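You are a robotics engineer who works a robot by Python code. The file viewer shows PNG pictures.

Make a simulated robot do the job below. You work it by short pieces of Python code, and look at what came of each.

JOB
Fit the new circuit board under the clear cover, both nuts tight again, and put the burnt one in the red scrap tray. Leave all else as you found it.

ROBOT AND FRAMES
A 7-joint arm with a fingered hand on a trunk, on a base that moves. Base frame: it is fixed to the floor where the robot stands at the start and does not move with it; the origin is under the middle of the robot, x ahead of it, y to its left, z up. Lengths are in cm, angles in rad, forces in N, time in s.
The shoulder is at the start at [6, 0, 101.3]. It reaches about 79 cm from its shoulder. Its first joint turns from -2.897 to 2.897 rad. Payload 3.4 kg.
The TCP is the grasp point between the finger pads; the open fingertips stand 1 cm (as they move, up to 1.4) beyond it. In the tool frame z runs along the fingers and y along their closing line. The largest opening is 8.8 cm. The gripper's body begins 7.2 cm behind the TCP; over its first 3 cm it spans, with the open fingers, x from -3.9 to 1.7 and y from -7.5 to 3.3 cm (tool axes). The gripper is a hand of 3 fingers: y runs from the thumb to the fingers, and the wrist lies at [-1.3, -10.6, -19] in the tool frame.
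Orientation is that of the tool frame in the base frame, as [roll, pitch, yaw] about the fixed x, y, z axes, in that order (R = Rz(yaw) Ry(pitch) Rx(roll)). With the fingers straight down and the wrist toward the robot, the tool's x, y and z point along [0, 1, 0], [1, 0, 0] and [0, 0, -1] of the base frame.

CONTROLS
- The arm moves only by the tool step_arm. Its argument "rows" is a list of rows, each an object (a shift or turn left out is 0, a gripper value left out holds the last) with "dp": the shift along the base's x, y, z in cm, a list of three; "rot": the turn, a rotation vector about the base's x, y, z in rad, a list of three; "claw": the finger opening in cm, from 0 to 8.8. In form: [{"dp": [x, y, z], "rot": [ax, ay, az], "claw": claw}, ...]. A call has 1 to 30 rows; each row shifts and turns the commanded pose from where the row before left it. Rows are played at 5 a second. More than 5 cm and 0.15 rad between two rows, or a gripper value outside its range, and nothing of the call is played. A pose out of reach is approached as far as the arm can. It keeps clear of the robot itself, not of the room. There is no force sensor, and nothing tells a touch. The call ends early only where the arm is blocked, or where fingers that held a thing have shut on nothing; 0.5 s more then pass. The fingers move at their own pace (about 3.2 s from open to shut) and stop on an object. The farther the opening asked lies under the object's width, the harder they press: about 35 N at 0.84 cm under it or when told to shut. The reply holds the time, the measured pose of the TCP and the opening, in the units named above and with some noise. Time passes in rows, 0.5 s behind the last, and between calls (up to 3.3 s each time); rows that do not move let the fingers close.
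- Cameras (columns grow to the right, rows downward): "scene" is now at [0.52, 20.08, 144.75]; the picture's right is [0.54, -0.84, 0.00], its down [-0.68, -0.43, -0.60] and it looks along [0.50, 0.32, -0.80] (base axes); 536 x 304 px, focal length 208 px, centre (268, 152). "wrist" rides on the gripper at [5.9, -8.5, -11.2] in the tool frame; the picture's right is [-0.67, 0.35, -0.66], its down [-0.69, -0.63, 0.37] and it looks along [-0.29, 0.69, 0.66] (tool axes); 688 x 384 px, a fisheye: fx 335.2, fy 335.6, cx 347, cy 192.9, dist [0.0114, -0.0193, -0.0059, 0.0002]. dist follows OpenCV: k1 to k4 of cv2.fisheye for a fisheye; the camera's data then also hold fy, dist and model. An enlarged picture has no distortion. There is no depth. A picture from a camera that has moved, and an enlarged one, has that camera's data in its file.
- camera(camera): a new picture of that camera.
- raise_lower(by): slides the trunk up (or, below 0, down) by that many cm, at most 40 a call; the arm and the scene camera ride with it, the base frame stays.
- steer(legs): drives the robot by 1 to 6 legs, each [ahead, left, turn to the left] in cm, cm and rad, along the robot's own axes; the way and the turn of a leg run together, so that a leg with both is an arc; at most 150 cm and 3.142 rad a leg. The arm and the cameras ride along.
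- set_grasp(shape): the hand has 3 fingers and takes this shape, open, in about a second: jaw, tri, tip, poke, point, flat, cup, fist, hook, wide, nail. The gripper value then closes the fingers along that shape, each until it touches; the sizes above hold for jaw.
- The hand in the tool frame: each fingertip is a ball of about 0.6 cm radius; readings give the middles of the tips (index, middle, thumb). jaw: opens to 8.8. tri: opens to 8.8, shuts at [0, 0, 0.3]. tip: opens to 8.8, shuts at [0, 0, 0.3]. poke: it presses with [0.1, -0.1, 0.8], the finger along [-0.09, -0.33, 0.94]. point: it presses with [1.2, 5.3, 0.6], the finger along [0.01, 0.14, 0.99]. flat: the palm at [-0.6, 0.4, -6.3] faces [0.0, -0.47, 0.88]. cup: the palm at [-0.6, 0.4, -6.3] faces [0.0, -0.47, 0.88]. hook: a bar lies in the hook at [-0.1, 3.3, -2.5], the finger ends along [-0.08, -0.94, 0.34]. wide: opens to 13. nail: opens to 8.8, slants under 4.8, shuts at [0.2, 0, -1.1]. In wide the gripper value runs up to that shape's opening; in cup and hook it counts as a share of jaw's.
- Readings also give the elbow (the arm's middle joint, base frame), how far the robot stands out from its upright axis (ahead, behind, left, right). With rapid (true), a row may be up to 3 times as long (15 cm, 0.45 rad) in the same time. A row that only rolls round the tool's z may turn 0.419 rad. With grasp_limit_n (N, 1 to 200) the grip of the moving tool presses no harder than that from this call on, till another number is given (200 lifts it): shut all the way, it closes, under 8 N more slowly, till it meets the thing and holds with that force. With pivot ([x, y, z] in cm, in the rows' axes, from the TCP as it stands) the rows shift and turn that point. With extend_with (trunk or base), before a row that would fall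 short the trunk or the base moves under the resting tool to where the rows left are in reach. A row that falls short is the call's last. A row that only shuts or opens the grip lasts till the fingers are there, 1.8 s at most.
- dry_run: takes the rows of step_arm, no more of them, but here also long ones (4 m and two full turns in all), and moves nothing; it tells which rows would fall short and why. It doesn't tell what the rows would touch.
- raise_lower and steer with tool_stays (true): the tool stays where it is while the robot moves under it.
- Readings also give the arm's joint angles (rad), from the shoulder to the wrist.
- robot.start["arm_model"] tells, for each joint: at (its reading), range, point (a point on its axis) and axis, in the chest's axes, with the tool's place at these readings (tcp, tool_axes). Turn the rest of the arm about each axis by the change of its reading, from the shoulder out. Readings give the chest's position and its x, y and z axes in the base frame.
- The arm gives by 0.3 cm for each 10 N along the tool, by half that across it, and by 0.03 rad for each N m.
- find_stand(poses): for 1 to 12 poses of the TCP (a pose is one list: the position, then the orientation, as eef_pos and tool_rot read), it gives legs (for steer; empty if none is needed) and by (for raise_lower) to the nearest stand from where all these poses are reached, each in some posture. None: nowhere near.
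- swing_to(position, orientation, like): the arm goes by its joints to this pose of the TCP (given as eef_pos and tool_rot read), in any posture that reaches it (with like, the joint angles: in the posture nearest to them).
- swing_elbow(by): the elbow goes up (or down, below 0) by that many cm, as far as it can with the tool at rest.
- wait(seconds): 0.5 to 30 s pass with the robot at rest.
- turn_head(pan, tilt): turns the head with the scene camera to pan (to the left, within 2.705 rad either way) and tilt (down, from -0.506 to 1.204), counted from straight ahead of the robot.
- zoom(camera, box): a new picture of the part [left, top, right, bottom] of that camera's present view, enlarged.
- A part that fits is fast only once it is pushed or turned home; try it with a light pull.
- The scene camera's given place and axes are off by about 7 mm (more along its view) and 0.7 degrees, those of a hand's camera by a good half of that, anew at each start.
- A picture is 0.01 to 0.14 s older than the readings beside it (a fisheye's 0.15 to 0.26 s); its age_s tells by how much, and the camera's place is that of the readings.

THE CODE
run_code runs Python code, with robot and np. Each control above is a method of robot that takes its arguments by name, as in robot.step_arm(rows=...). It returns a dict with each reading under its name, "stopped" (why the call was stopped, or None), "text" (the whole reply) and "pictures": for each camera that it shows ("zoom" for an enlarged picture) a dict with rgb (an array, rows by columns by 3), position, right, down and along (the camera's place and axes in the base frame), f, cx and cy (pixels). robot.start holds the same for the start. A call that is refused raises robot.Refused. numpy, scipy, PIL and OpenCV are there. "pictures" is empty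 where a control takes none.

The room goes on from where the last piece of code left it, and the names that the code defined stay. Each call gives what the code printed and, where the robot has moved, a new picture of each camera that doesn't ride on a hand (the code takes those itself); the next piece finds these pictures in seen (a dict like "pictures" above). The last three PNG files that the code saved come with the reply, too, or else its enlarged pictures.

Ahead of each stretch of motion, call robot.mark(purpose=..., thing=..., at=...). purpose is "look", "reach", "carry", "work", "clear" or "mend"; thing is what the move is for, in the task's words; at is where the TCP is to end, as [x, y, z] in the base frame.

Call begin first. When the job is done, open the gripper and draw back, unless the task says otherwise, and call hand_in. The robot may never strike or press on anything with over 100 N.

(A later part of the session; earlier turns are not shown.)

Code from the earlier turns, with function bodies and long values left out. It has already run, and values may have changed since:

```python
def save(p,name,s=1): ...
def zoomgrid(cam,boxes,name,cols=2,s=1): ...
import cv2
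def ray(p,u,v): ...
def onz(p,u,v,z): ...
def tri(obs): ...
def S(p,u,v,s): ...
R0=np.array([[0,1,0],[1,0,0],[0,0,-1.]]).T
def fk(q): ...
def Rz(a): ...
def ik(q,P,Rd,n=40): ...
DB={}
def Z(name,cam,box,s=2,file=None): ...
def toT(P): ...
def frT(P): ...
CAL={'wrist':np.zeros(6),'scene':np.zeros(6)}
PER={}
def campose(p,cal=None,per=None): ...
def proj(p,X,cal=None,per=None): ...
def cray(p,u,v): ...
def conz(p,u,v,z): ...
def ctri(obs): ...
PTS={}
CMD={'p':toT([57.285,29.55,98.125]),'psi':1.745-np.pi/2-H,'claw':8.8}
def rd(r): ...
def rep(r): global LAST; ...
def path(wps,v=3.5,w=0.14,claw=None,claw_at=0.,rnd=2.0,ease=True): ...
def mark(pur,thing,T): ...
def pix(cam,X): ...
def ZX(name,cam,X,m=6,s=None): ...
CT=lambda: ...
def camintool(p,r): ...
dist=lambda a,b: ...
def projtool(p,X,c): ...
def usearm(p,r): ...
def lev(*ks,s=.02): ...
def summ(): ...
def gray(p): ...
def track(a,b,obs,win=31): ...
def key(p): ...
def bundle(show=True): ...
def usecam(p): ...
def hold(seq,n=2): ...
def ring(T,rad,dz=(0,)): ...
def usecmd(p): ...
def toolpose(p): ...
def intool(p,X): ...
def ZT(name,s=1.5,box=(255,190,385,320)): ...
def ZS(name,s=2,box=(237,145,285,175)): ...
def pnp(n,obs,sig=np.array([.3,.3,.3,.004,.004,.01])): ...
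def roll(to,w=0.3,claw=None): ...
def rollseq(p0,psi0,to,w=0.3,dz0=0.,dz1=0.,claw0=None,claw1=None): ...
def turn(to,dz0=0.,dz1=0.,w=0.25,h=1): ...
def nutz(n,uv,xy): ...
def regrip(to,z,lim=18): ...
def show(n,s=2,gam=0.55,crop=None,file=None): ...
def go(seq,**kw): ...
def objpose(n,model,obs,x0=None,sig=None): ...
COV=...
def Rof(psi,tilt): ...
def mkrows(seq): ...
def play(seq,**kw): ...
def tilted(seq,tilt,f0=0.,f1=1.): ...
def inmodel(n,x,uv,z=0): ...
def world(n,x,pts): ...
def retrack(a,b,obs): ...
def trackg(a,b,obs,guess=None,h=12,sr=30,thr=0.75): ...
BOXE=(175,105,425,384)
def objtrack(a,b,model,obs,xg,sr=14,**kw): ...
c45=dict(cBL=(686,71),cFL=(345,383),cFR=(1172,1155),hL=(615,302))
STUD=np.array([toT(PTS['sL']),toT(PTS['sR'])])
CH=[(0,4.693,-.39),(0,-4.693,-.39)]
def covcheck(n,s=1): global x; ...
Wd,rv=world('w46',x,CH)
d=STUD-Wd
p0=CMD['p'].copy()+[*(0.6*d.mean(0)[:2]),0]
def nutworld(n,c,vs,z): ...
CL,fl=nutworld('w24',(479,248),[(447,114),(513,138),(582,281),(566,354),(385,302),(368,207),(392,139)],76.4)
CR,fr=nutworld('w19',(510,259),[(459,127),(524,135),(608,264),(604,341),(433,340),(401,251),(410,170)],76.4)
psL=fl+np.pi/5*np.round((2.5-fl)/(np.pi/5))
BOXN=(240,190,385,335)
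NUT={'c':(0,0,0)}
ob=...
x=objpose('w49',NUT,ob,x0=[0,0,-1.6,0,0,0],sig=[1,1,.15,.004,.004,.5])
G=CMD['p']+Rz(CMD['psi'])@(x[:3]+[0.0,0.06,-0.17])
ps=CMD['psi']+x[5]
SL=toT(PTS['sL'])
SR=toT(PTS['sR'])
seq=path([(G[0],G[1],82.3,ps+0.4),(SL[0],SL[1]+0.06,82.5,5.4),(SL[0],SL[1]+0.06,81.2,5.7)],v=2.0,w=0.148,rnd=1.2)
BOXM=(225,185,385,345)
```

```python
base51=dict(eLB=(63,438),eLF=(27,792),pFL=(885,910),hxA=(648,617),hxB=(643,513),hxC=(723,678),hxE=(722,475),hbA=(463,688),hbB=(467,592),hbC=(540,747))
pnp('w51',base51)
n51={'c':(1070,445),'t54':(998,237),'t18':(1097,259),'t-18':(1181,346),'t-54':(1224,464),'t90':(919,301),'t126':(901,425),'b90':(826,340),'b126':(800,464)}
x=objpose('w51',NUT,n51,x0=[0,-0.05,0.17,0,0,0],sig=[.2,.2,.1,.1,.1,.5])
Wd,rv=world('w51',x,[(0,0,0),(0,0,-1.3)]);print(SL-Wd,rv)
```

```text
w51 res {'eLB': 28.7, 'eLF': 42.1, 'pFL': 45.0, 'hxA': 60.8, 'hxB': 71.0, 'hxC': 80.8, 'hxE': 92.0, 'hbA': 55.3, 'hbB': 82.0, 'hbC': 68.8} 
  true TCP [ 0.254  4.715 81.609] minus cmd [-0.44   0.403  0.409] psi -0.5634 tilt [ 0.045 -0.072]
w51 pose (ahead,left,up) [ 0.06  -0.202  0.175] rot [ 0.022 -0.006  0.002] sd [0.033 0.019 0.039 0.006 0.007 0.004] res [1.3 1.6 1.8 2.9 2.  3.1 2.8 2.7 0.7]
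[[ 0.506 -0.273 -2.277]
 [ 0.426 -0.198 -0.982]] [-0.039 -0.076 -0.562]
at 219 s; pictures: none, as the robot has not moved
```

```python
PTS['hxF']=2*np.r_[PTS['sL'][:2],PTS['hxA'][2]]-PTS['hxA'];PTS['hbE']=np.r_[PTS['hxE'][:2],75.7]
base51=dict(eLB=(63,438),eLF=(27,792),pFL=(885,910),hxB=(648,617),hxE=(643,513),hxA=(723,678),hxF=(722,475),hbB=(463,688),hbE=(467,592),hbA=(540,747))
pnp('w51',base51)
Wd,rv=world('w51',x,[(0,0,0),(0,0,-1.3)]);print(SL-Wd,rv)
print(proj(DB['w51'],[frT([SL[0],SL[1],z]) for z in(77.99,78.39,79.0,79.5,81.3)]))
```

```text
w51 res {'eLB': 1.1, 'eLF': 2.4, 'pFL': 2.6, 'hxB': 2.0, 'hxE': 2.5, 'hxA': 1.2, 'hxF': 2.0, 'hbB': 2.6, 'hbE': 1.0, 'hbA': 5.4} 
  true TCP [ 0.787  4.208 81.042] minus cmd [ 0.093 -0.104 -0.158] psi -0.5885 tilt [-0.002 -0.003]
[[-0.031  0.245 -1.7  ]
 [-0.05   0.23  -0.4  ]] [ 0.016 -0.011 -0.587]
[[ 721.694  575.368]
 [ 756.65   561.09 ]
 [ 812.115  538.435]
 [ 859.642  519.023]
 [1048.111  442.044]]
at 219 s; pictures: none, as the robot has not moved
```

```python
p0=CMD['p'].copy();ps=CMD['psi']
r=go(hold([(p0+[-0.03,0.19,-0.1],ps,None),(p0+[-0.03,0.2,-0.32],ps,None)],2))
def nutcheck(ref,n,base,nob,S_,s=1):
    global x
    ZT(n,s,box=BOXM);show(n,s,0.7);PER[key(DB[n])]=PER[key(DB[ref])].copy()
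    g=proj(DB[n],np.array([PTS[k] for k in base]));o=trackg(ref,n,base,g,h=9,sr=14,thr=0.8);pnp(n,o)
    e={k:np.linalg.norm(proj(DB[n],PTS[k])[0]-o[k]) for k in o}
    if max(e.values())>3*s: o={k:o[k] for k in o if e[k]<0.6*max(e.values())};pnp(n,o)
    x=objpose(n,NUT,trackg(ref,n,nob,h=12,sr=14,thr=.7),x0=x,sig=[.2,.2,.1,.1,.1,.5])
    Wd,rv=world(n,x,[(0,0,0),(0,0,-1.3)]);print(S_-Wd,rv,'top z',Wd[0,2]);return S_-Wd
d=nutcheck('w51','w52',base51,n51,SL)
```

```text
t=219.7 T=[ 0.789  4.339 80.77 ] err=[ 0.125 -0.173 -0.11 ] psi=5.695 (-0.005) tilt=[-0.003 -0.003] gap=1.81 stop=None
   tips [[0.49, 1.34, 0.27], [-0.88, 1.33, 0.28], [0.0, -1.63, 0.2]] q [-1.337, 0.77, -1.14, 2.211, -2.492, -0.218, -2.702] chest z 101.24
   EXTRA {"joints allow a turn about the tool's z of": [6.109, -0.349]}
w52 res {'eLB': 0.4, 'eLF': 0.9, 'pFL': 2.6, 'hxB': 4.0, 'hxE': 2.3, 'hxA': 11.6, 'hbB': 1.7, 'hbE': 0.9, 'hbA': 3.8} 
  true TCP [ 0.744  4.487 80.897] minus cmd [ 0.08  -0.026  0.017] psi -0.5829 tilt [-0.005  0.   ]
w52 res {'eLB': 0.5, 'eLF': 1.3, 'pFL': 1.2, 'hxB': 1.4, 'hxE': 0.3, 'hbB': 1.8, 'hbE': 0.3, 'hbA': 2.7} 
  true TCP [ 0.747  4.457 80.789] minus cmd [ 0.083 -0.055 -0.091] psi -0.5865 tilt [-0.003 -0.003]
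w52 pose (ahead,left,up) [ 0.055 -0.212  0.197] rot [0.004 0.014 0.013] sd [0.053 0.03  0.062 0.012 0.013 0.007] res [2.8 1.9 0.8 1.7 1.2 1.5 1.4 6.4 9.1]
[[ 0.018  0.001 -1.468]
 [ 0.033 -0.009 -0.169]] [ 0.004  0.013 -0.574] top z 80.98634768231386
at 220 s; pictures: scene, w52.png
```

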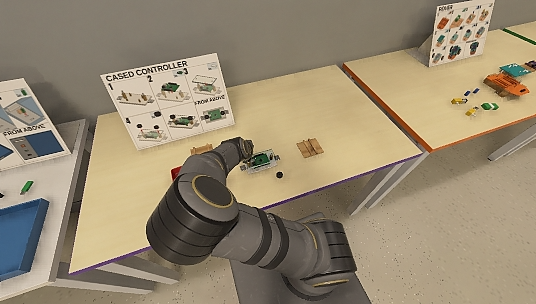

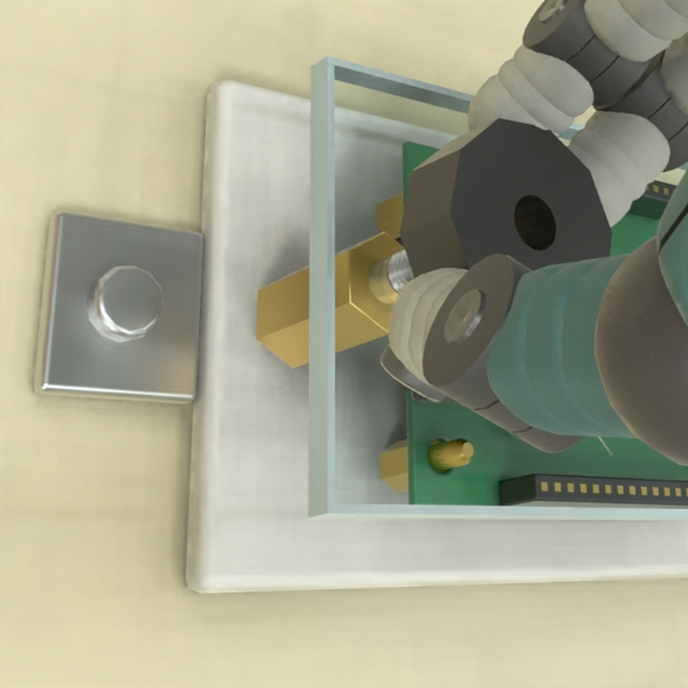

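```python
p0=CMD['p'].copy()
r=go(hold([(p0+[0.01,0,-z],ps,None) for z in (0.2,0.4,0.6,0.8,1.0)],2))
d=nutcheck('w51','w53',base51,n51,SL)
```

```text
t=221.2 T=[ 0.85   4.227 79.75 ] err=[ 0.176 -0.286 -0.13 ] psi=5.695 (-0.005) tilt=[-0.003 -0.003] gap=1.77 stop=None
   tips [[0.49, 1.5, 0.31], [-0.84, 1.54, 0.37], [0.0, -1.63, 0.2]] q [-1.302, 0.782, -1.094, 2.208, -2.478, -0.19, -2.704] chest z 101.24
   EXTRA {"joints allow a turn about the tool's z of": [6.109, -0.349]}
w53 res {'eLB': 0.5, 'eLF': 1.1, 'pFL': 0.9, 'hxE': 0.5, 'hbB': 1.9, 'hbE': 0.5, 'hbA': 3.0} 
  true TCP [ 0.776  4.397 79.791] minus cmd [ 0.101 -0.115 -0.089] psi -0.587 tilt [-0.002 -0.003]
w53 res {'eLB': 0.5, 'eLF': 1.0, 'pFL': 0.6, 'hxE': 0.8, 'hbE': 0.3} 
  true TCP [ 0.772  4.404 79.806] minus cmd [ 0.098 -0.108 -0.074] psi -0.587 tilt [-0.002 -0.003]
w53 pose (ahead,left,up) [ 0.061 -0.201  0.166] rot [ 0.046 -0.045  0.017] sd [0.066 0.038 0.075 0.016 0.017 0.008] res [11.1  0.8  2.8  3.   5.1  0.8  5.2]
[[-0.018  0.049 -0.455]
 [-0.097  0.036  0.843]] [ 0.027 -0.056 -0.57 ] top z 79.97247864258645
at 221 s; pictures: scene, w53.png
```

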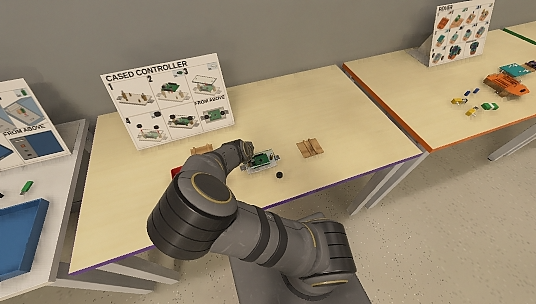

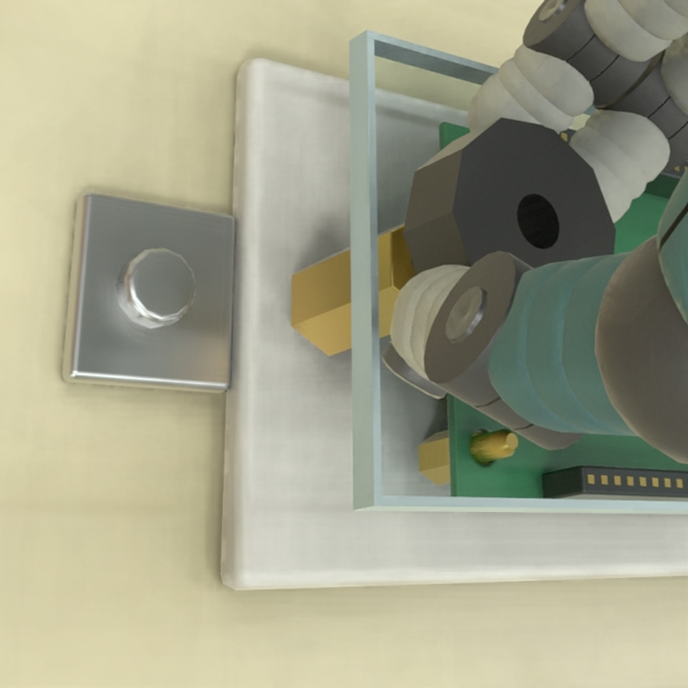

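```python
print(nutz('w53',(538,221),SL[:2]))
def startseq(axis,off,ang=2.4,dz=-0.05):
    p0=CMD['p'].copy();ps=CMD['psi'];a0=p0[:2]+(Rz(ps)@[*off,0])[:2];st=[0.06,0.1]+[0.14]*int((ang-.16)/.14);out=[];a=ps
    for i,s in enumerate(st):
        a-=s;f=(i+1)/len(st);c=a0+(np.array(axis)-a0)*f
        out.append((np.r_[c-(1-f**2)*(Rz(a)@[*off,0])[:2],p0[2]+dz*f],a,None))
    return out
AXL=np.array([0.68,4.28])
mark('work','left nut',[*AXL,79.5])
r=go(hold(startseq(AXL,(0.06,-0.2)),1),grasp_limit_n=15)
ZT('w54',1.5,box=BOXM);show('w54',1.5,0.7)
```

```text
[ 0.698  4.254 80.092]
t=225.1 T=[ 0.776  4.037 79.85 ] err=[ 0.096 -0.243  0.02 ] psi=3.437 (-0.003) tilt=[ 0.001 -0.001] gap=1.83 stop=None
   tips [[0.37, 1.46, 0.23], [-0.84, 1.54, 0.37], [-0.03, -1.46, 0.22]] q [-0.81, 1.417, -1.29, 1.23, -2.215, -1.873, -0.682] chest z 101.12
   EXTRA {"joints allow a turn about the tool's z of": [3.84, -2.618]}
at 225 s; pictures: scene, w54.png
```

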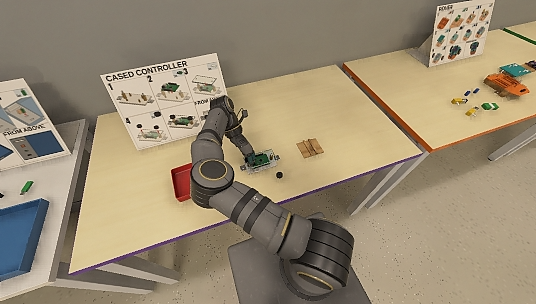

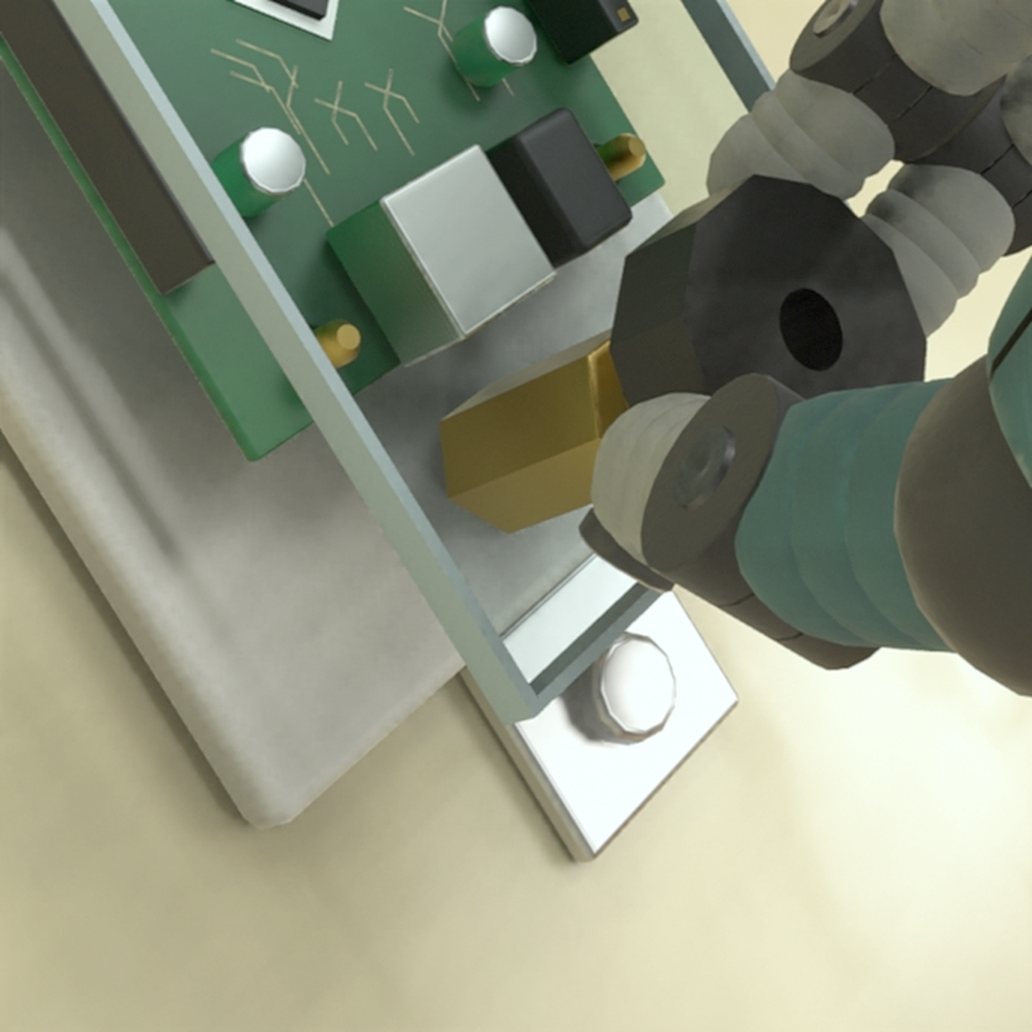

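```python
base54=dict(eLB=(592,859),eLF=(740,701),pBL=(347,336),pFL=(637,147),hxD=(586,354),hxF=(599,438),hbE=(510,533))
pnp('w54',base54);print(nutz('w54',(811,329),SL[:2]))
turn(5.7-14*np.pi/5,dz0=-0.05,dz1=0,w=0.28,h=2)
ZT('w55',1.5,box=BOXM);show('w55',1.5,0.7)
```

```text
w54 res {'eLB': 1.6, 'eLF': 2.0, 'pBL': 0.8, 'pFL': 1.0, 'hxD': 3.0, 'hxF': 2.5, 'hbE': 2.7} 
  true TCP [ 0.773  4.107 79.74 ] minus cmd [ 0.093 -0.173 -0.09 ] psi -2.8177 tilt [ 0.    -0.001]
[ 0.695  4.254 80.073]
t=230.9 T=[ 0.926  4.081 79.66 ] err=[ 0.246 -0.199 -0.12 ] psi=-3.100 (-0.003) tilt=[-0.003 -0.   ] gap=1.72 stop=None
   tips [[0.58, 1.5, 0.27], [-0.84, 1.54, 0.37], [0.22, -1.54, 0.19]] q [-0.384, 1.019, -0.45, 1.197, 0.36, 1.663, 3.014] chest z 101.08
   EXTRA {"joints allow a turn about the tool's z of": [0.349, -6.283]}
at 231 s; pictures: scene, w55.png
```

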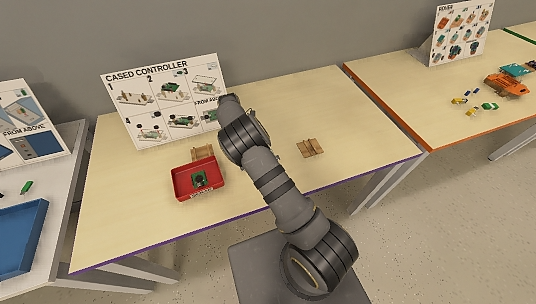

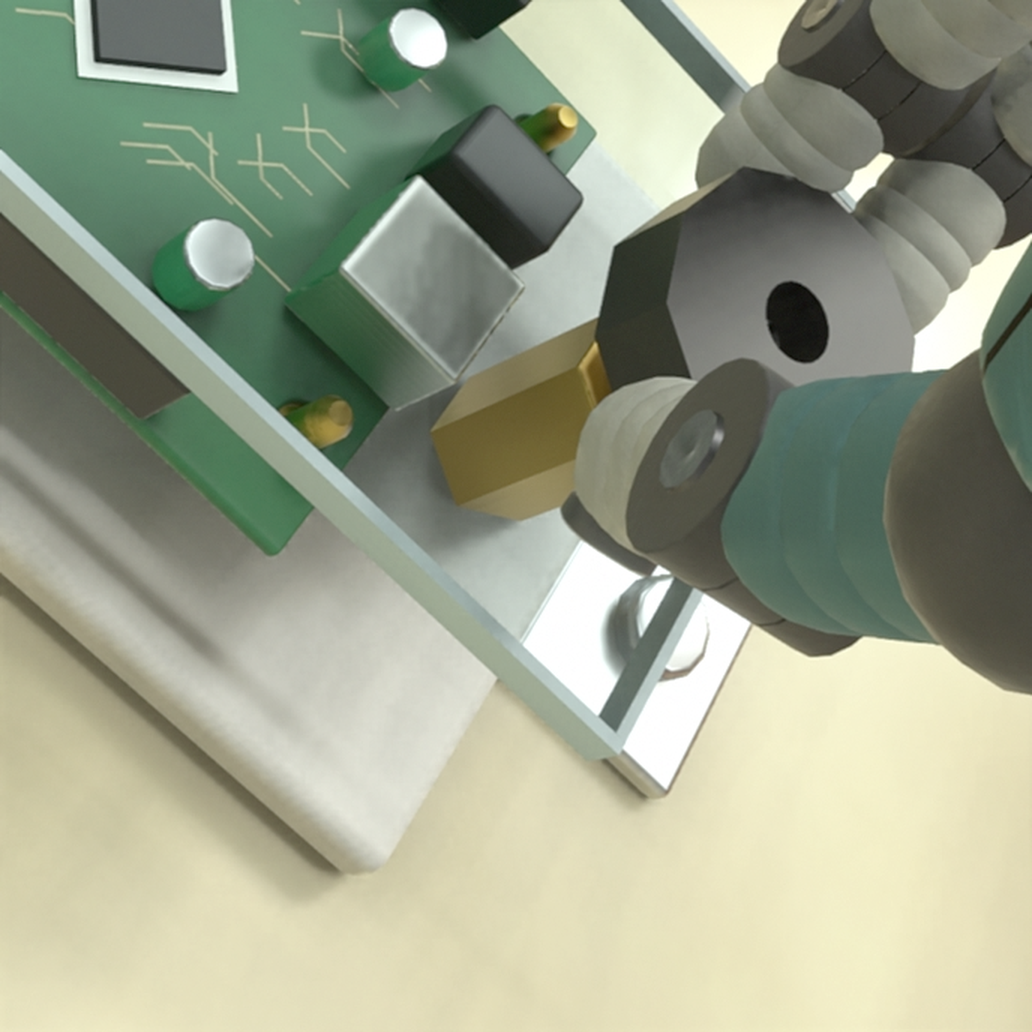

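```python
pnp('w55',dict(eLB=(665,796),pBL=(340,411),pFL=(567,115),hxD=(578,366),hbE=(521,520)));zz=nutz('w55',(798,321),SL[:2]);print(zz)
assert zz[2]<80.02
regrip(5.7,79.84,lim=15)
turn(5.7-14*np.pi/5,dz0=-0.06,dz1=-0.04,w=0.32,h=0)
regrip(5.7,79.70,lim=20)
turn(-1.2,dz0=-0.06,dz1=-0.02,w=0.32,h=2)
ZT('w56',1.5,box=BOXM);show('w56',1.5,0.7)
```

```text
w55 res {'eLB': 1.2, 'pBL': 0.2, 'pFL': 1.0, 'hxD': 0.3, 'hbE': 1.8} 
  true TCP [ 0.74   4.208 79.677] minus cmd [ 0.06  -0.072 -0.103] psi -3.0975 tilt [-0.003  0.   ]
[ 0.7    4.263 79.959]
t=239.4 T=[ 0.968  4.206 79.69 ] err=[ 0.288 -0.074 -0.15 ] psi=5.697 (-0.003) tilt=[-0.003 -0.003] gap=2.09 stop=None
   tips [[0.4, 1.39, 0.15], [-0.84, 1.47, 0.17], [0.15, -1.57, 0.18]] q [-1.288, 0.761, -1.082, 2.21, -2.546, -0.176, -2.649] chest z 101.12
   EXTRA {"joints allow a turn about the tool's z of": [6.109, -0.349]}
t=245.9 T=[ 0.934  4.009 79.55 ] err=[ 0.254 -0.271 -0.19 ] psi=-3.103 (-0.006) tilt=[-0.002 -0.   ] gap=1.79 stop=None
   tips [[0.55, 1.49, 0.33], [-0.88, 1.45, 0.3], [0.15, -1.57, 0.18]] q [-0.422, 1.037, -0.515, 1.201, 0.407, 1.67, 2.986] chest z 101.29
   EXTRA {"joints allow a turn about the tool's z of": [0.349, -6.283]}
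t=254.3 T=[ 0.799  4.225 79.55 ] err=[ 0.119 -0.055 -0.15 ] psi=5.702 (+0.002) tilt=[ 0.002 -0.002] gap=1.86 stop=None
   tips [[0.55, 1.49, 0.33], [-0.94, 1.3, 0.19], [-0.11, -1.62, 0.18]] q [-1.283, 0.764, -1.075, 2.215, -2.501, -0.166, -2.695] chest z 101.25
   EXTRA {"joints allow a turn about the tool's z of": [6.109, -0.349]}
t=259.9 T=[ 0.735  4.145 79.55 ] err=[ 0.055 -0.135 -0.07 ] psi=-1.202 (-0.002) tilt=[-0.001 -0.001] gap=1.73 stop=None
   tips [[0.55, 1.49, 0.33], [-0.94, 1.28, 0.3], [0.03, -1.63, 0.16]] q [-0.792, 0.609, -0.475, 1.962, -0.586, 0.733, 2.056] chest z 101.28
   EXTRA {"joints allow a turn about the tool's z of": [2.269, -6.283]}
at 260 s; pictures: scene, w56.png
```

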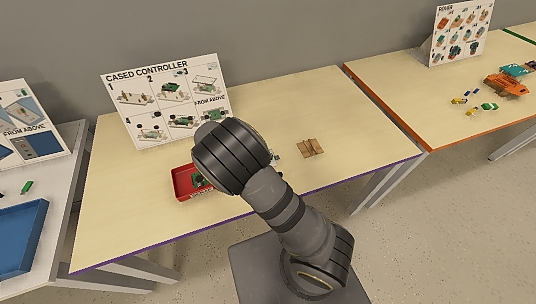

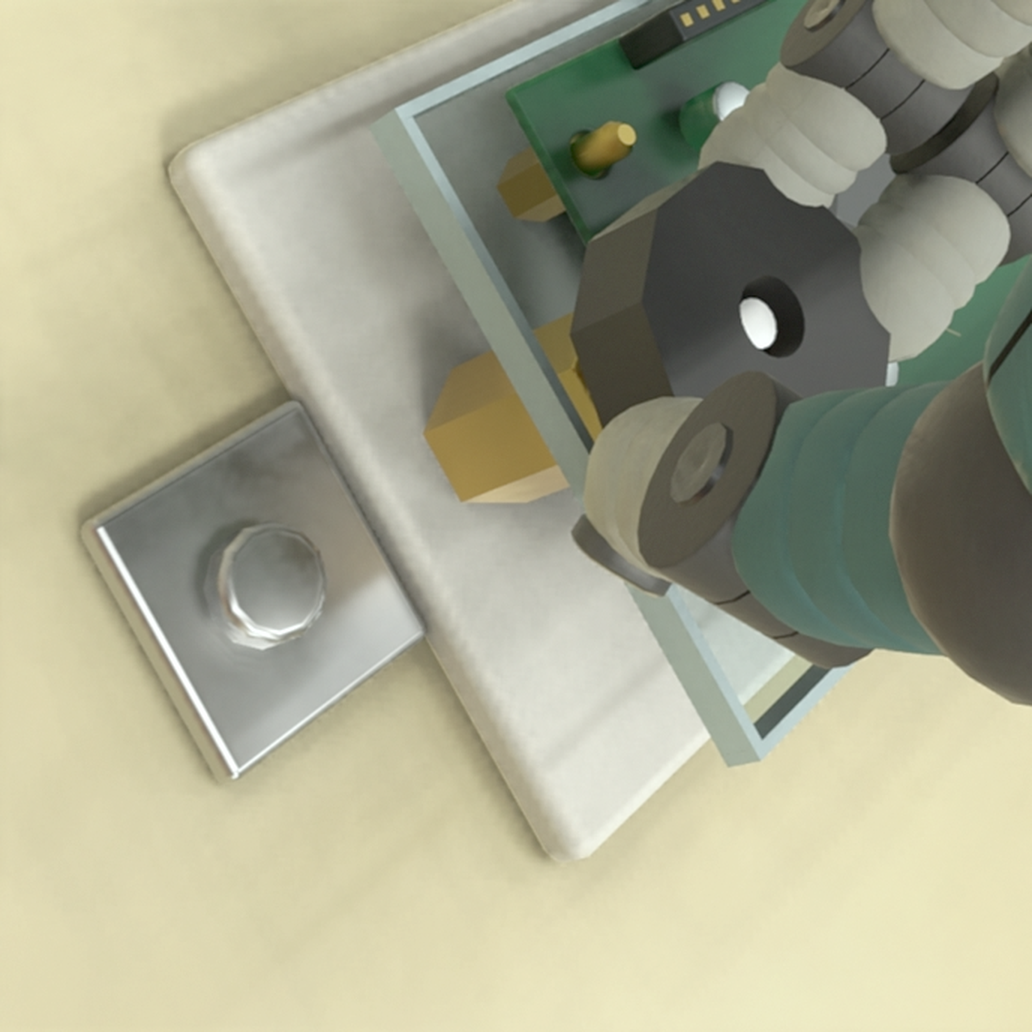

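```python
pnp('w56',dict(eLB=(96,526),eLF=(237,778),pBL=(626,133),hbB=(464,502),hbE=(424,434)));print(nutz('w56',(772,317),SL[:2]))
nutworld('w56',(772,317),[(722,161),(659,207),(643,304)],79.71)
r=go(hold(path([(*CMD['p'],-2.15)],w=0.1),1))
ZT('w57',1.5,box=BOXM);show('w57',1.5,0.7)
```

```text
w56 res {'eLB': 2.0, 'eLF': 2.5, 'pBL': 2.8, 'hbB': 2.7, 'hbE': 1.7} 
  true TCP [ 0.608  4.288 79.608] minus cmd [-0.072  0.008 -0.012] psi -1.202 tilt [ 0. -0.]
[ 0.681  4.255 79.685]
w56 centre [ 0.685  4.279 79.71 ] radii [1.299 1.289 1.272] flat normal 0.046
t=262.7 T=[ 0.877  4.324 79.63 ] err=[0.197 0.044 0.01 ] psi=-2.153 (-0.003) tilt=[-0.006 -0.   ] gap=1.75 stop=None
   tips [[0.57, 1.55, 0.26], [-0.94, 1.28, 0.3], [0.12, -1.47, 0.16]] q [-0.625, 0.881, -0.456, 1.47, -0.082, 1.344, 2.424] chest z 101.28
   EXTRA {"joints allow a turn about the tool's z of": [1.222, -6.283]}
at 263 s; pictures: scene, w57.png
```

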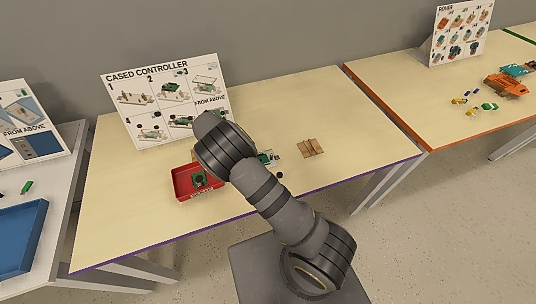

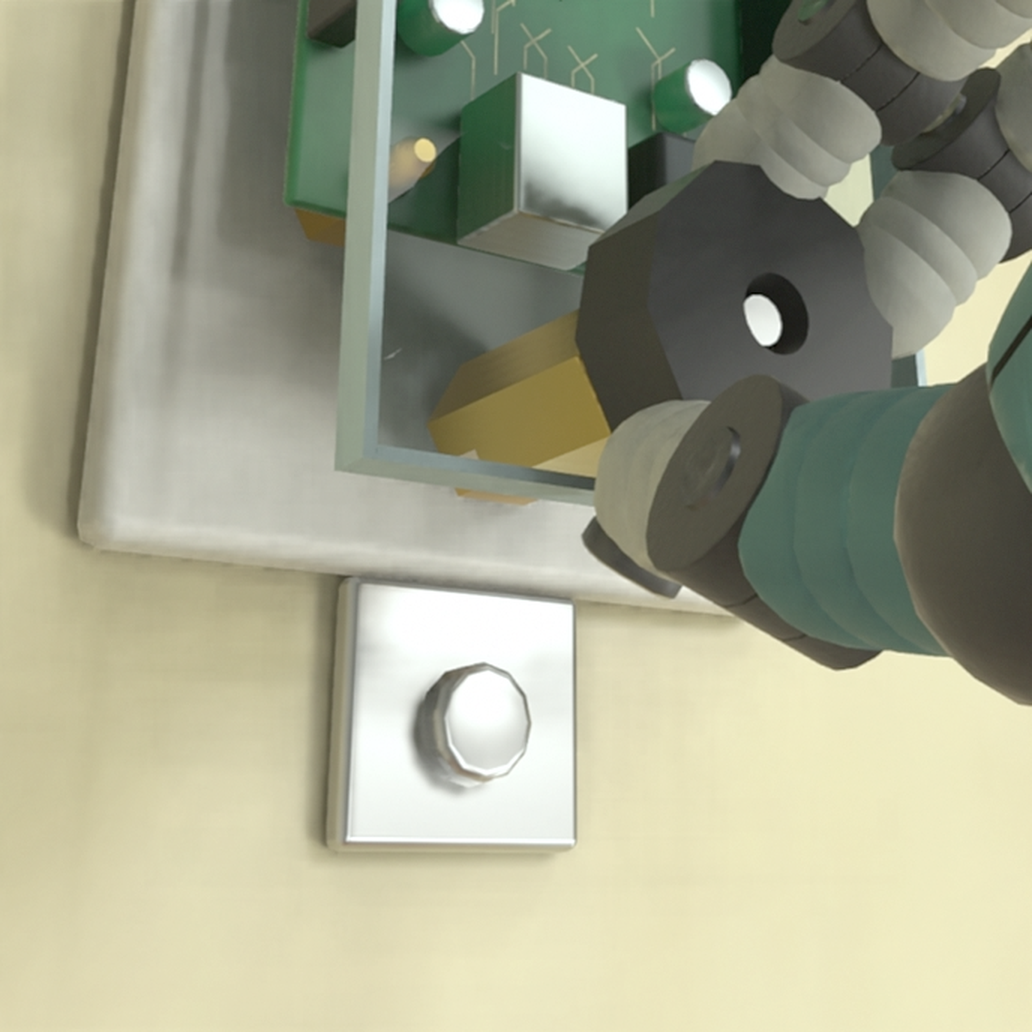

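```python
nutworld('w57',(776,313),[(716,160),(660,212),(649,314)],79.71)
r=go(hold(path([(*CMD['p'],-2.47)],w=0.09),1))
ZT('w58',1.5,box=BOXM);show('w58',1.5,0.7)
```

```text
w57 centre [ 0.662  4.167 79.71 ] radii [1.298 1.284 1.286] flat normal 0.436
t=264.3 T=[ 0.918  4.326 79.63 ] err=[0.238 0.046 0.01 ] psi=-2.470 (+0.000) tilt=[-0.005  0.002] gap=1.78 stop=None
   tips [[0.57, 1.55, 0.26], [-0.94, 1.28, 0.3], [-0.03, -1.59, 0.13]] q [-0.548, 0.955, -0.463, 1.335, 0.073, 1.497, 2.595] chest z 101.28
   EXTRA {"joints allow a turn about the tool's z of": [1.047, -6.283]}
at 264 s; pictures: scene, w58.png
```

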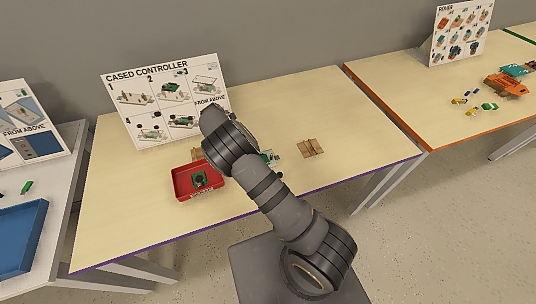

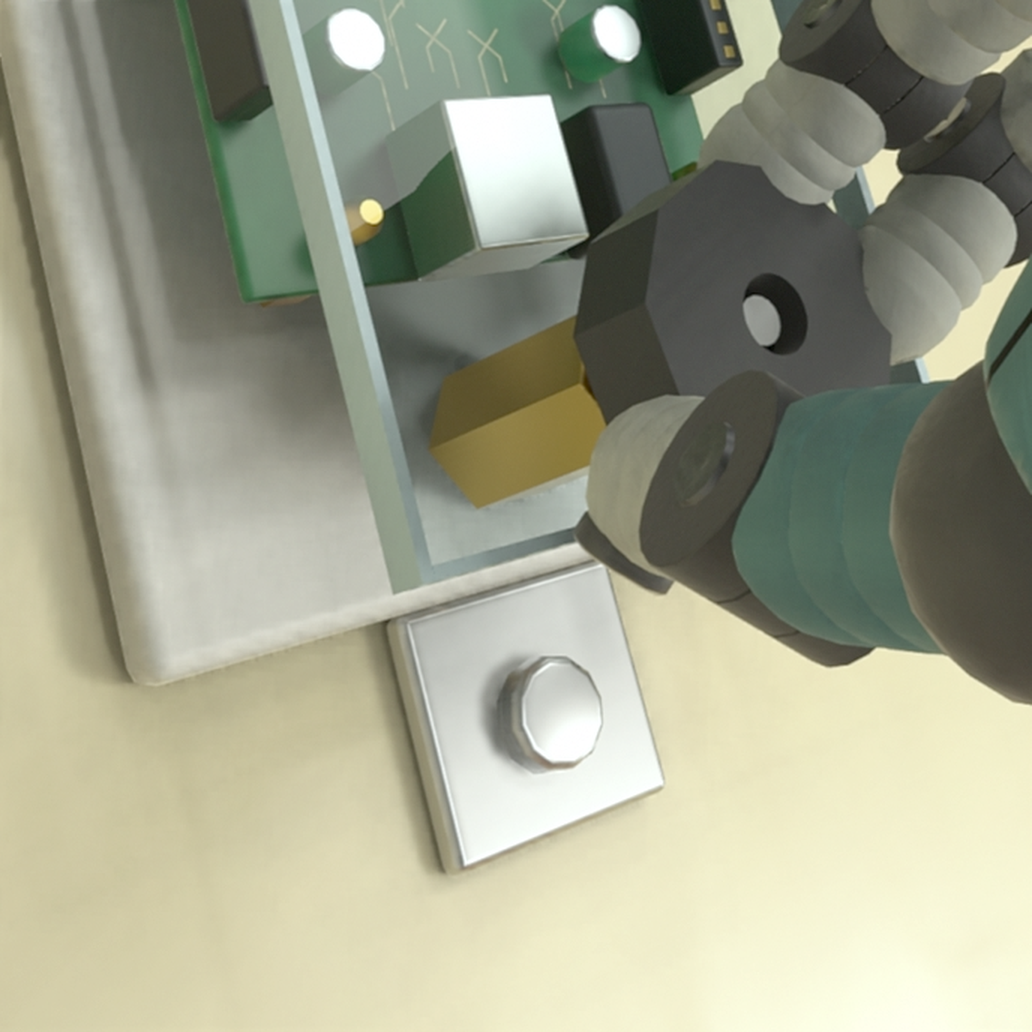

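```python
def nutangle(n,zrel=0.15):
    """turn of the nut in the hand (mod 36 deg), from the edges of its top face"""
    p=DB[n];g=cv2.GaussianBlur((p['rgb'].astype('float32')/255)**.6,(0,0),0.9)
    gx=cv2.Sobel(g,cv2.CV_32F,1,0);gy=cv2.Sobel(g,cv2.CV_32F,0,1)
    from scipy.ndimage import map_coordinates as mc
    t=np.linspace(.1,.9,9)[:,None];segs=[(NUT[f't{a}'],NUT[f't{a+36}']) for a in(-54,-18,18,54,90,126)]+[(NUT[f'b{a}'],NUT[f'b{a+36}']) for a in(54,90,126)]
    M=np.array([np.array(a)*(1-t)+np.array(b)*t for a,b in segs])
    def sc(x):
        U=projtool(p,(M.reshape(-1,3)@Rz(x[2]).T+[x[0],x[1],zrel])@R0,CAL['wrist'])[0].reshape(len(segs),-1,2)/p['s']-.5
        d=U[:,-1]-U[:,0];nn=np.c_[-d[:,1],d[:,0]]/np.linalg.norm(d,axis=1)[:,None];c=[U[...,1],U[...,0]]
        v=sum((mc(gx[...,k],c,order=1)*nn[:,:1]+mc(gy[...,k],c,order=1)*nn[:,1:])**2 for k in range(3))
        return -(v**.25).mean()
    from scipy.optimize import minimize
    c=sorted([(sc((a,b,w)),(a,b,w)) for a in np.arange(-.3,.31,.05) for b in np.arange(-.3,.31,.05) for w in np.arange(-.3,.31,.1)])[:5]
    s=min((minimize(sc,x0,method='Nelder-Mead',options=dict(initial_simplex=np.array(x0)+np.vstack([np.zeros(3),np.eye(3)*.03]))) for _,x0 in c),key=lambda s:s.fun)
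    w=(p['cmd']['psi']+s.x[2])%(np.pi/5);print(n,'in hand',s.x,round(s.fun,3),'psi',round(p['cmd']['psi'],2),'world flat',round(w,3));return s.x[2]
for n in('w5','w6','w51','w55','w56','w57','w58'):a=nutangle(n)
for i,to in enumerate((-2.79,-3.11)):
    r=go(hold(path([(*CMD['p'],to)],w=0.11),1));n=f'w59{i}';ZT(n,1,box=BOXM);show(n,1,.7);b=nutangle(n)
    if abs((b-a+.314)%.628-.314)>0.15:break
    a=b
```

```text
w5 in hand [ 0.092 -0.144  0.016] -0.67 psi -2.86 world flat 0.3
w6 in hand [ 0.087 -0.102 -0.011] -0.871 psi -1.29 world flat 0.587
w51 in hand [ 0.091 -0.199 -0.02 ] -0.767 psi 5.7 world flat 0.025
w55 in hand [ 0.14  -0.118 -0.008] -0.901 psi -3.1 world flat 0.037
w56 in hand [0.011 0.091 0.019] -0.623 psi -1.2 world flat 0.075
w57 in hand [0.049 0.07  0.074] -0.674 psi -2.15 world flat 0.437
w58 in hand [0.043 0.075 0.031] -0.591 psi -2.47 world flat 0.074
t=265.5 T=[ 0.843  4.299 79.47 ] err=[ 0.163  0.019 -0.15 ] psi=-2.785 (+0.005) tilt=[-0.004 -0.006] gap=1.75 stop=None
   tips [[0.57, 1.55, 0.26], [-0.95, 1.32, 0.23], [-0.11, -1.5, 0.15]] q [-0.475, 1.009, -0.471, 1.239, 0.225, 1.609, 2.794] chest z 101.28
   EXTRA {"joints allow a turn about the tool's z of": [0.698, -6.283]}
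w590 in hand [0.057 0.045 0.093] -0.75 psi -2.79 world flat 0.445
t=267.2 T=[ 0.926  4.081 79.59 ] err=[ 0.246 -0.199 -0.03 ] psi=-3.108 (+0.002) tilt=[0.003 0.004] gap=1.76 stop=None
   tips [[0.6, 1.42, 0.33], [-0.95, 1.32, 0.23], [0.29, -1.52, 0.24]] q [-0.403, 1.025, -0.48, 1.21, 0.386, 1.655, 3.002] chest z 101.28
   EXTRA {"joints allow a turn about the tool's z of": [0.349, -6.283]}
w591 in hand [ 0.013 -0.053 -0.436] -0.776 psi -3.11 world flat 0.224
at 267 s; pictures: scene, w590.png, w591.png
```

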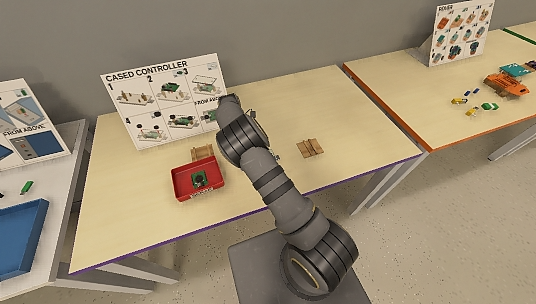

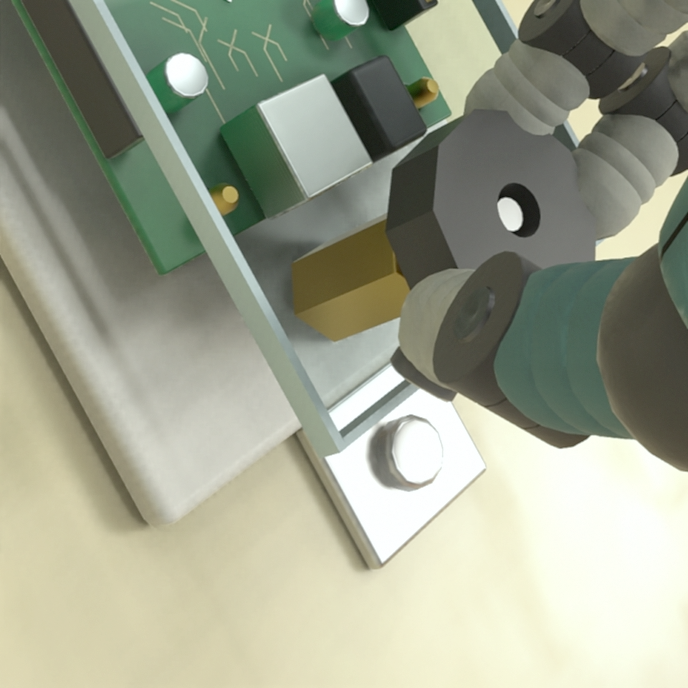

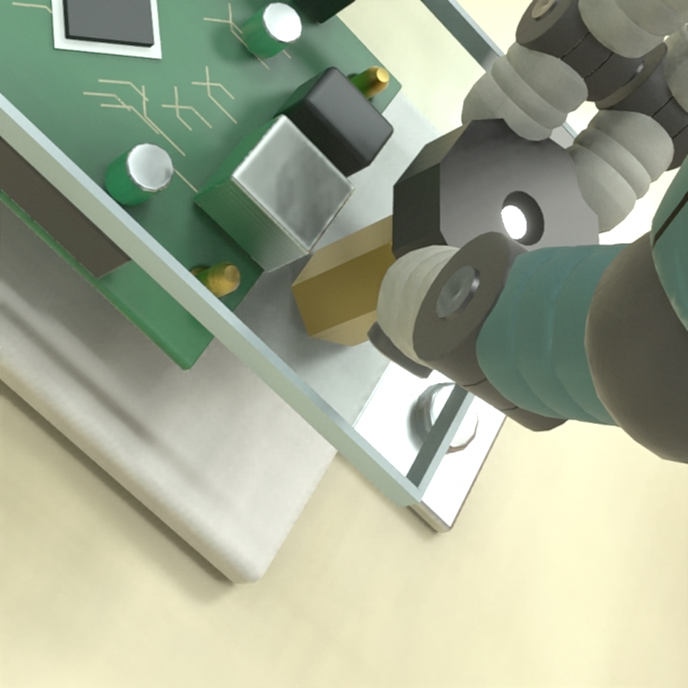

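```python
r=go(hold(path([(*CMD['p'],-3.37)],w=0.09),1));n='w60';ZT(n,1.5,box=BOXM);show(n,1.5,.7);b=nutangle(n)
```

```text
t=268.5 T=[ 0.812  3.777 79.48 ] err=[ 0.132 -0.503 -0.14 ] psi=-3.360 (+0.010) tilt=[-0.001 -0.004] gap=1.83 stop=None
   tips [[0.6, 1.26, 0.33], [-0.79, 1.62, 0.22], [0.01, -1.49, 0.19]] q [-0.559, 1.171, -0.883, 1.216, 0.808, 1.785, 3.011] chest z 101.26
   EXTRA {"joints allow a turn about the tool's z of": [0.0, -6.283]}
w60 in hand [ 0.024 -0.185 -0.183] -0.775 psi -3.37 world flat 0.217
at 269 s; pictures: scene, w60.png
```

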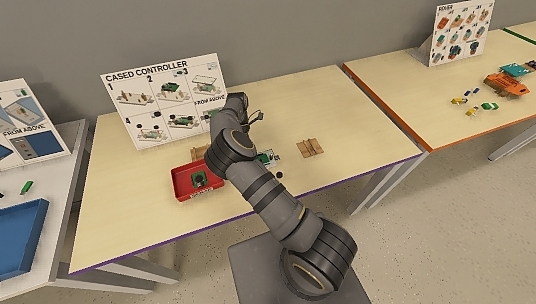

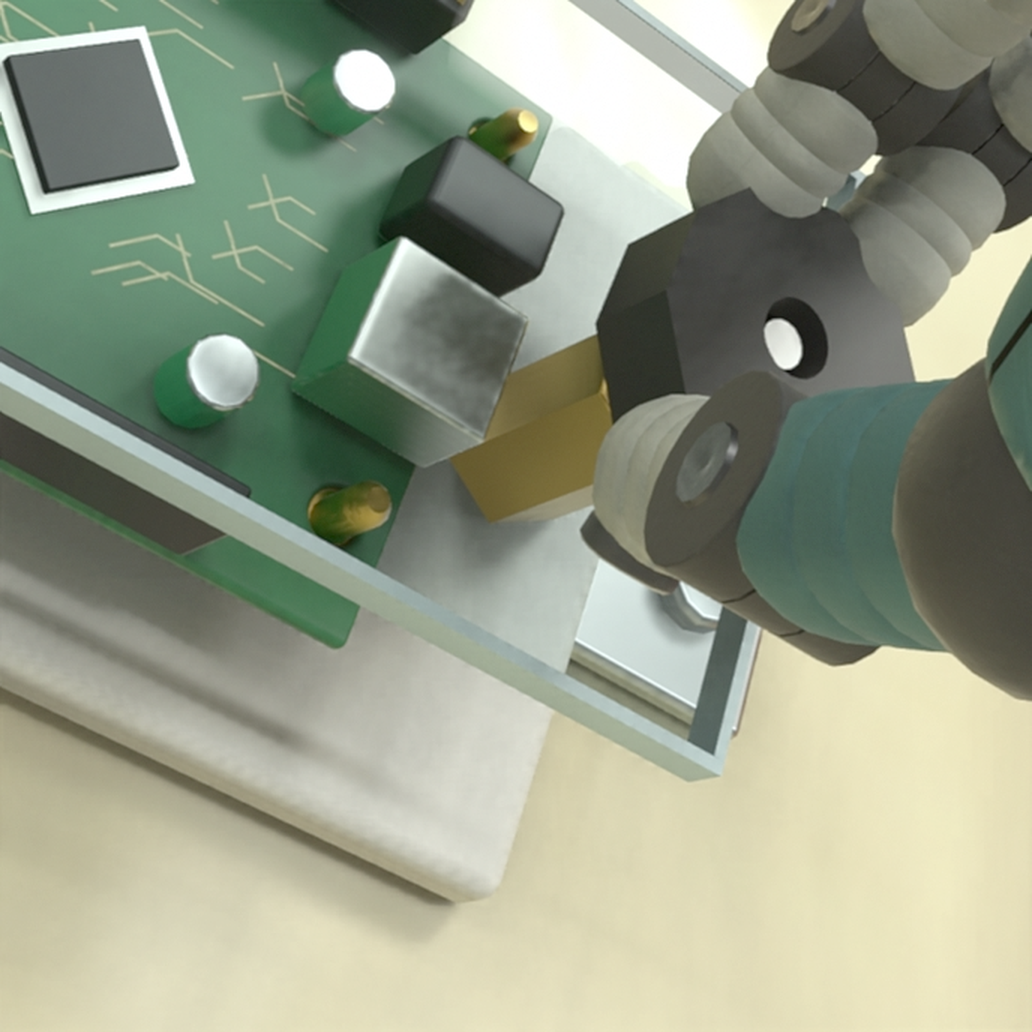

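```python
mark('clear','left nut',[*AXL,82.5])
r=go([(CMD['p'].copy(),CMD['psi'],4.2)])
psR=fr+2*np.pi/5
mark('reach','right nut',[CR[0],CR[1],76.25])
seq=path([(*AXL,82.7,-2.7),(0,-2.5,83,0.5),(CR[0],CR[1],82,psR-0.2),(CR[0],CR[1],78,psR)],v=3,w=0.148,rnd=1.5);seq=hold(seq,2);print(len(seq))
r=go(seq[:12]);r=go(seq[12:])
ZT('w61',1.5,box=BOXN);show('w61',1.5,0.7)
```

```text
t=270.0 T=[ 0.905  4.075 79.61 ] err=[ 0.225 -0.205 -0.01 ] psi=-3.367 (+0.003) tilt=[-0.001  0.   ] gap=4.29 stop=None
   tips [[0.49, 2.78, 0.32], [-0.85, 2.67, 0.33], [-0.09, -2.84, 0.21]] q [-0.557, 1.171, -0.881, 1.211, 0.812, 1.787, 3.018] chest z 101.38
   EXTRA {"joints allow a turn about the tool's z of": [0.0, -6.283]}
39
t=272.9 T=[ 0.615  2.126 82.7  ] err=[ 0.14  -0.115 -0.09 ] psi=-1.737 (+0.001) tilt=[-0.001  0.003] gap=4.31 stop=None
   tips [[0.49, 2.78, 0.32], [-0.85, 2.67, 0.33], [-0.09, -2.84, 0.21]] q [-1.054, 0.888, -0.979, 1.731, 0.12, 1.086, 1.869] chest z 101.4
   EXTRA {"joints allow a turn about the tool's z of": [1.745, -1.745]}
t=278.4 T=[-7.588 -5.547 77.9  ] err=[ 0.118 -0.291 -0.1  ] psi=1.792 (+0.000) tilt=[-0.     0.007] gap=4.31 stop=None
   tips [[0.49, 2.78, 0.32], [-0.85, 2.67, 0.33], [-0.09, -2.84, 0.21]] q [0.208, 0.639, -0.232, 1.915, -2.431, -1.166, 0.447] chest z 101.21
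   EXTRA {"joints allow a turn about the tool's z of": [1.571, -3.665]}
at 278 s; pictures: scene, w61.png
```

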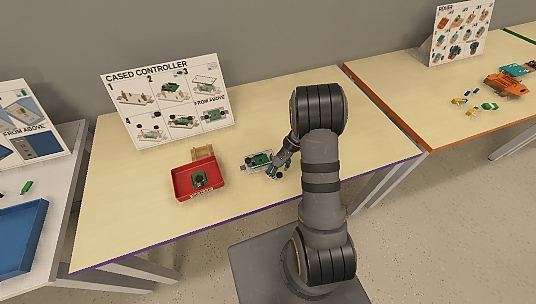

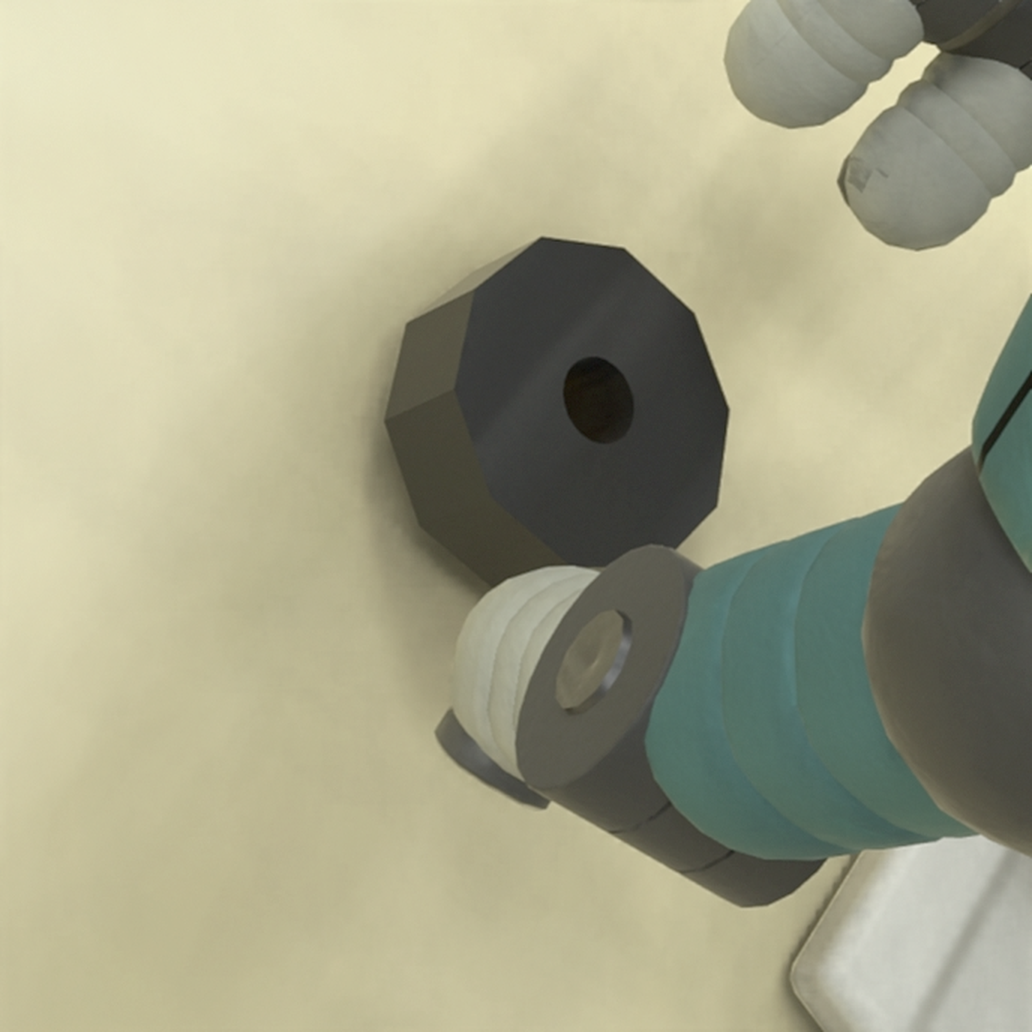

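```python
ob={'c':(599,400),'t54':(542,237),'t18':(625,249),'t-18':(695,314),'t-54':(730,410),'t-90':(717,506),'t90':(473,290),'t126':(454,388),'t162':(491,495),'b90':(406,324),'b126':(384,421),'b162':(419,526)}
x=objpose('w61',NUT,ob,x0=[0,0,-1.6,0,0,0],sig=[1,1,.15,.005,.005,.5])
G=CMD['p']+Rz(CMD['psi'])@(x[:3]+[-0.03,0.08,-0.17]);ps=CMD['psi']+x[5];print(G,ps)
assert abs(G[2]-76.22)<0.15
r=go(hold(path([(*G,ps)],v=0.7)+[(G,ps,1.3)],1),grasp_limit_n=12)
assert r['finger_gap']>1.55
mark('carry','right nut',[SR[0],SR[1],80.0])
tg=SR[:2]+[-0.02,0.18]
seq=path([(G[0],G[1],82.3,ps+0.5),(*tg,82.5,5.25),(*tg,81.15,5.55)],v=2.0,w=0.149,rnd=1.2);print(len(seq))
r=go(hold(seq,min(2,30-len(seq))))
ZT('w62',2,box=BOXM);show('w62',2,0.7)
```

```text
w61 pose (ahead,left,up) [-0.01  -0.036 -1.629] rot [-0.002  0.004  0.014] sd [0.026 0.016 0.038 0.004 0.004 0.003] res [0.4 0.8 0.8 0.3 0.4 0.4 2.  1.1 2.5 1.4 0.8 0.9]
[-7.741 -5.305 76.201] 1.8057337033608007
t=281.1 T=[-7.639 -5.548 76.15 ] err=[ 0.102 -0.243 -0.051] psi=1.802 (-0.003) tilt=[0.005 0.004] gap=2.1 stop=None
   tips [[0.55, 1.41, 0.34], [-1.0, 1.57, 0.25], [-0.01, -1.58, 0.23]] q [0.213, 0.684, -0.223, 1.908, -2.416, -1.131, 0.41] chest z 101.2
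   EXTRA {"joints allow a turn about the tool's z of": [1.571, -3.665]}
27
t=287.0 T=[ 0.639 -5.116 81.15 ] err=[ 0.116 -0.165  0.   ] psi=5.549 (-0.001) tilt=[-0.001 -0.003] gap=1.9 stop=None
   tips [[0.48, 1.65, 0.29], [-0.91, 1.68, 0.29], [-0.01, -1.58, 0.23]] q [-1.051, 0.67, -1.091, 2.244, -2.55, -0.138, -2.782] chest z 101.23
   EXTRA {"joints allow a turn about the tool's z of": [6.109, -0.175]}
at 287 s; pictures: scene, w62.png
```

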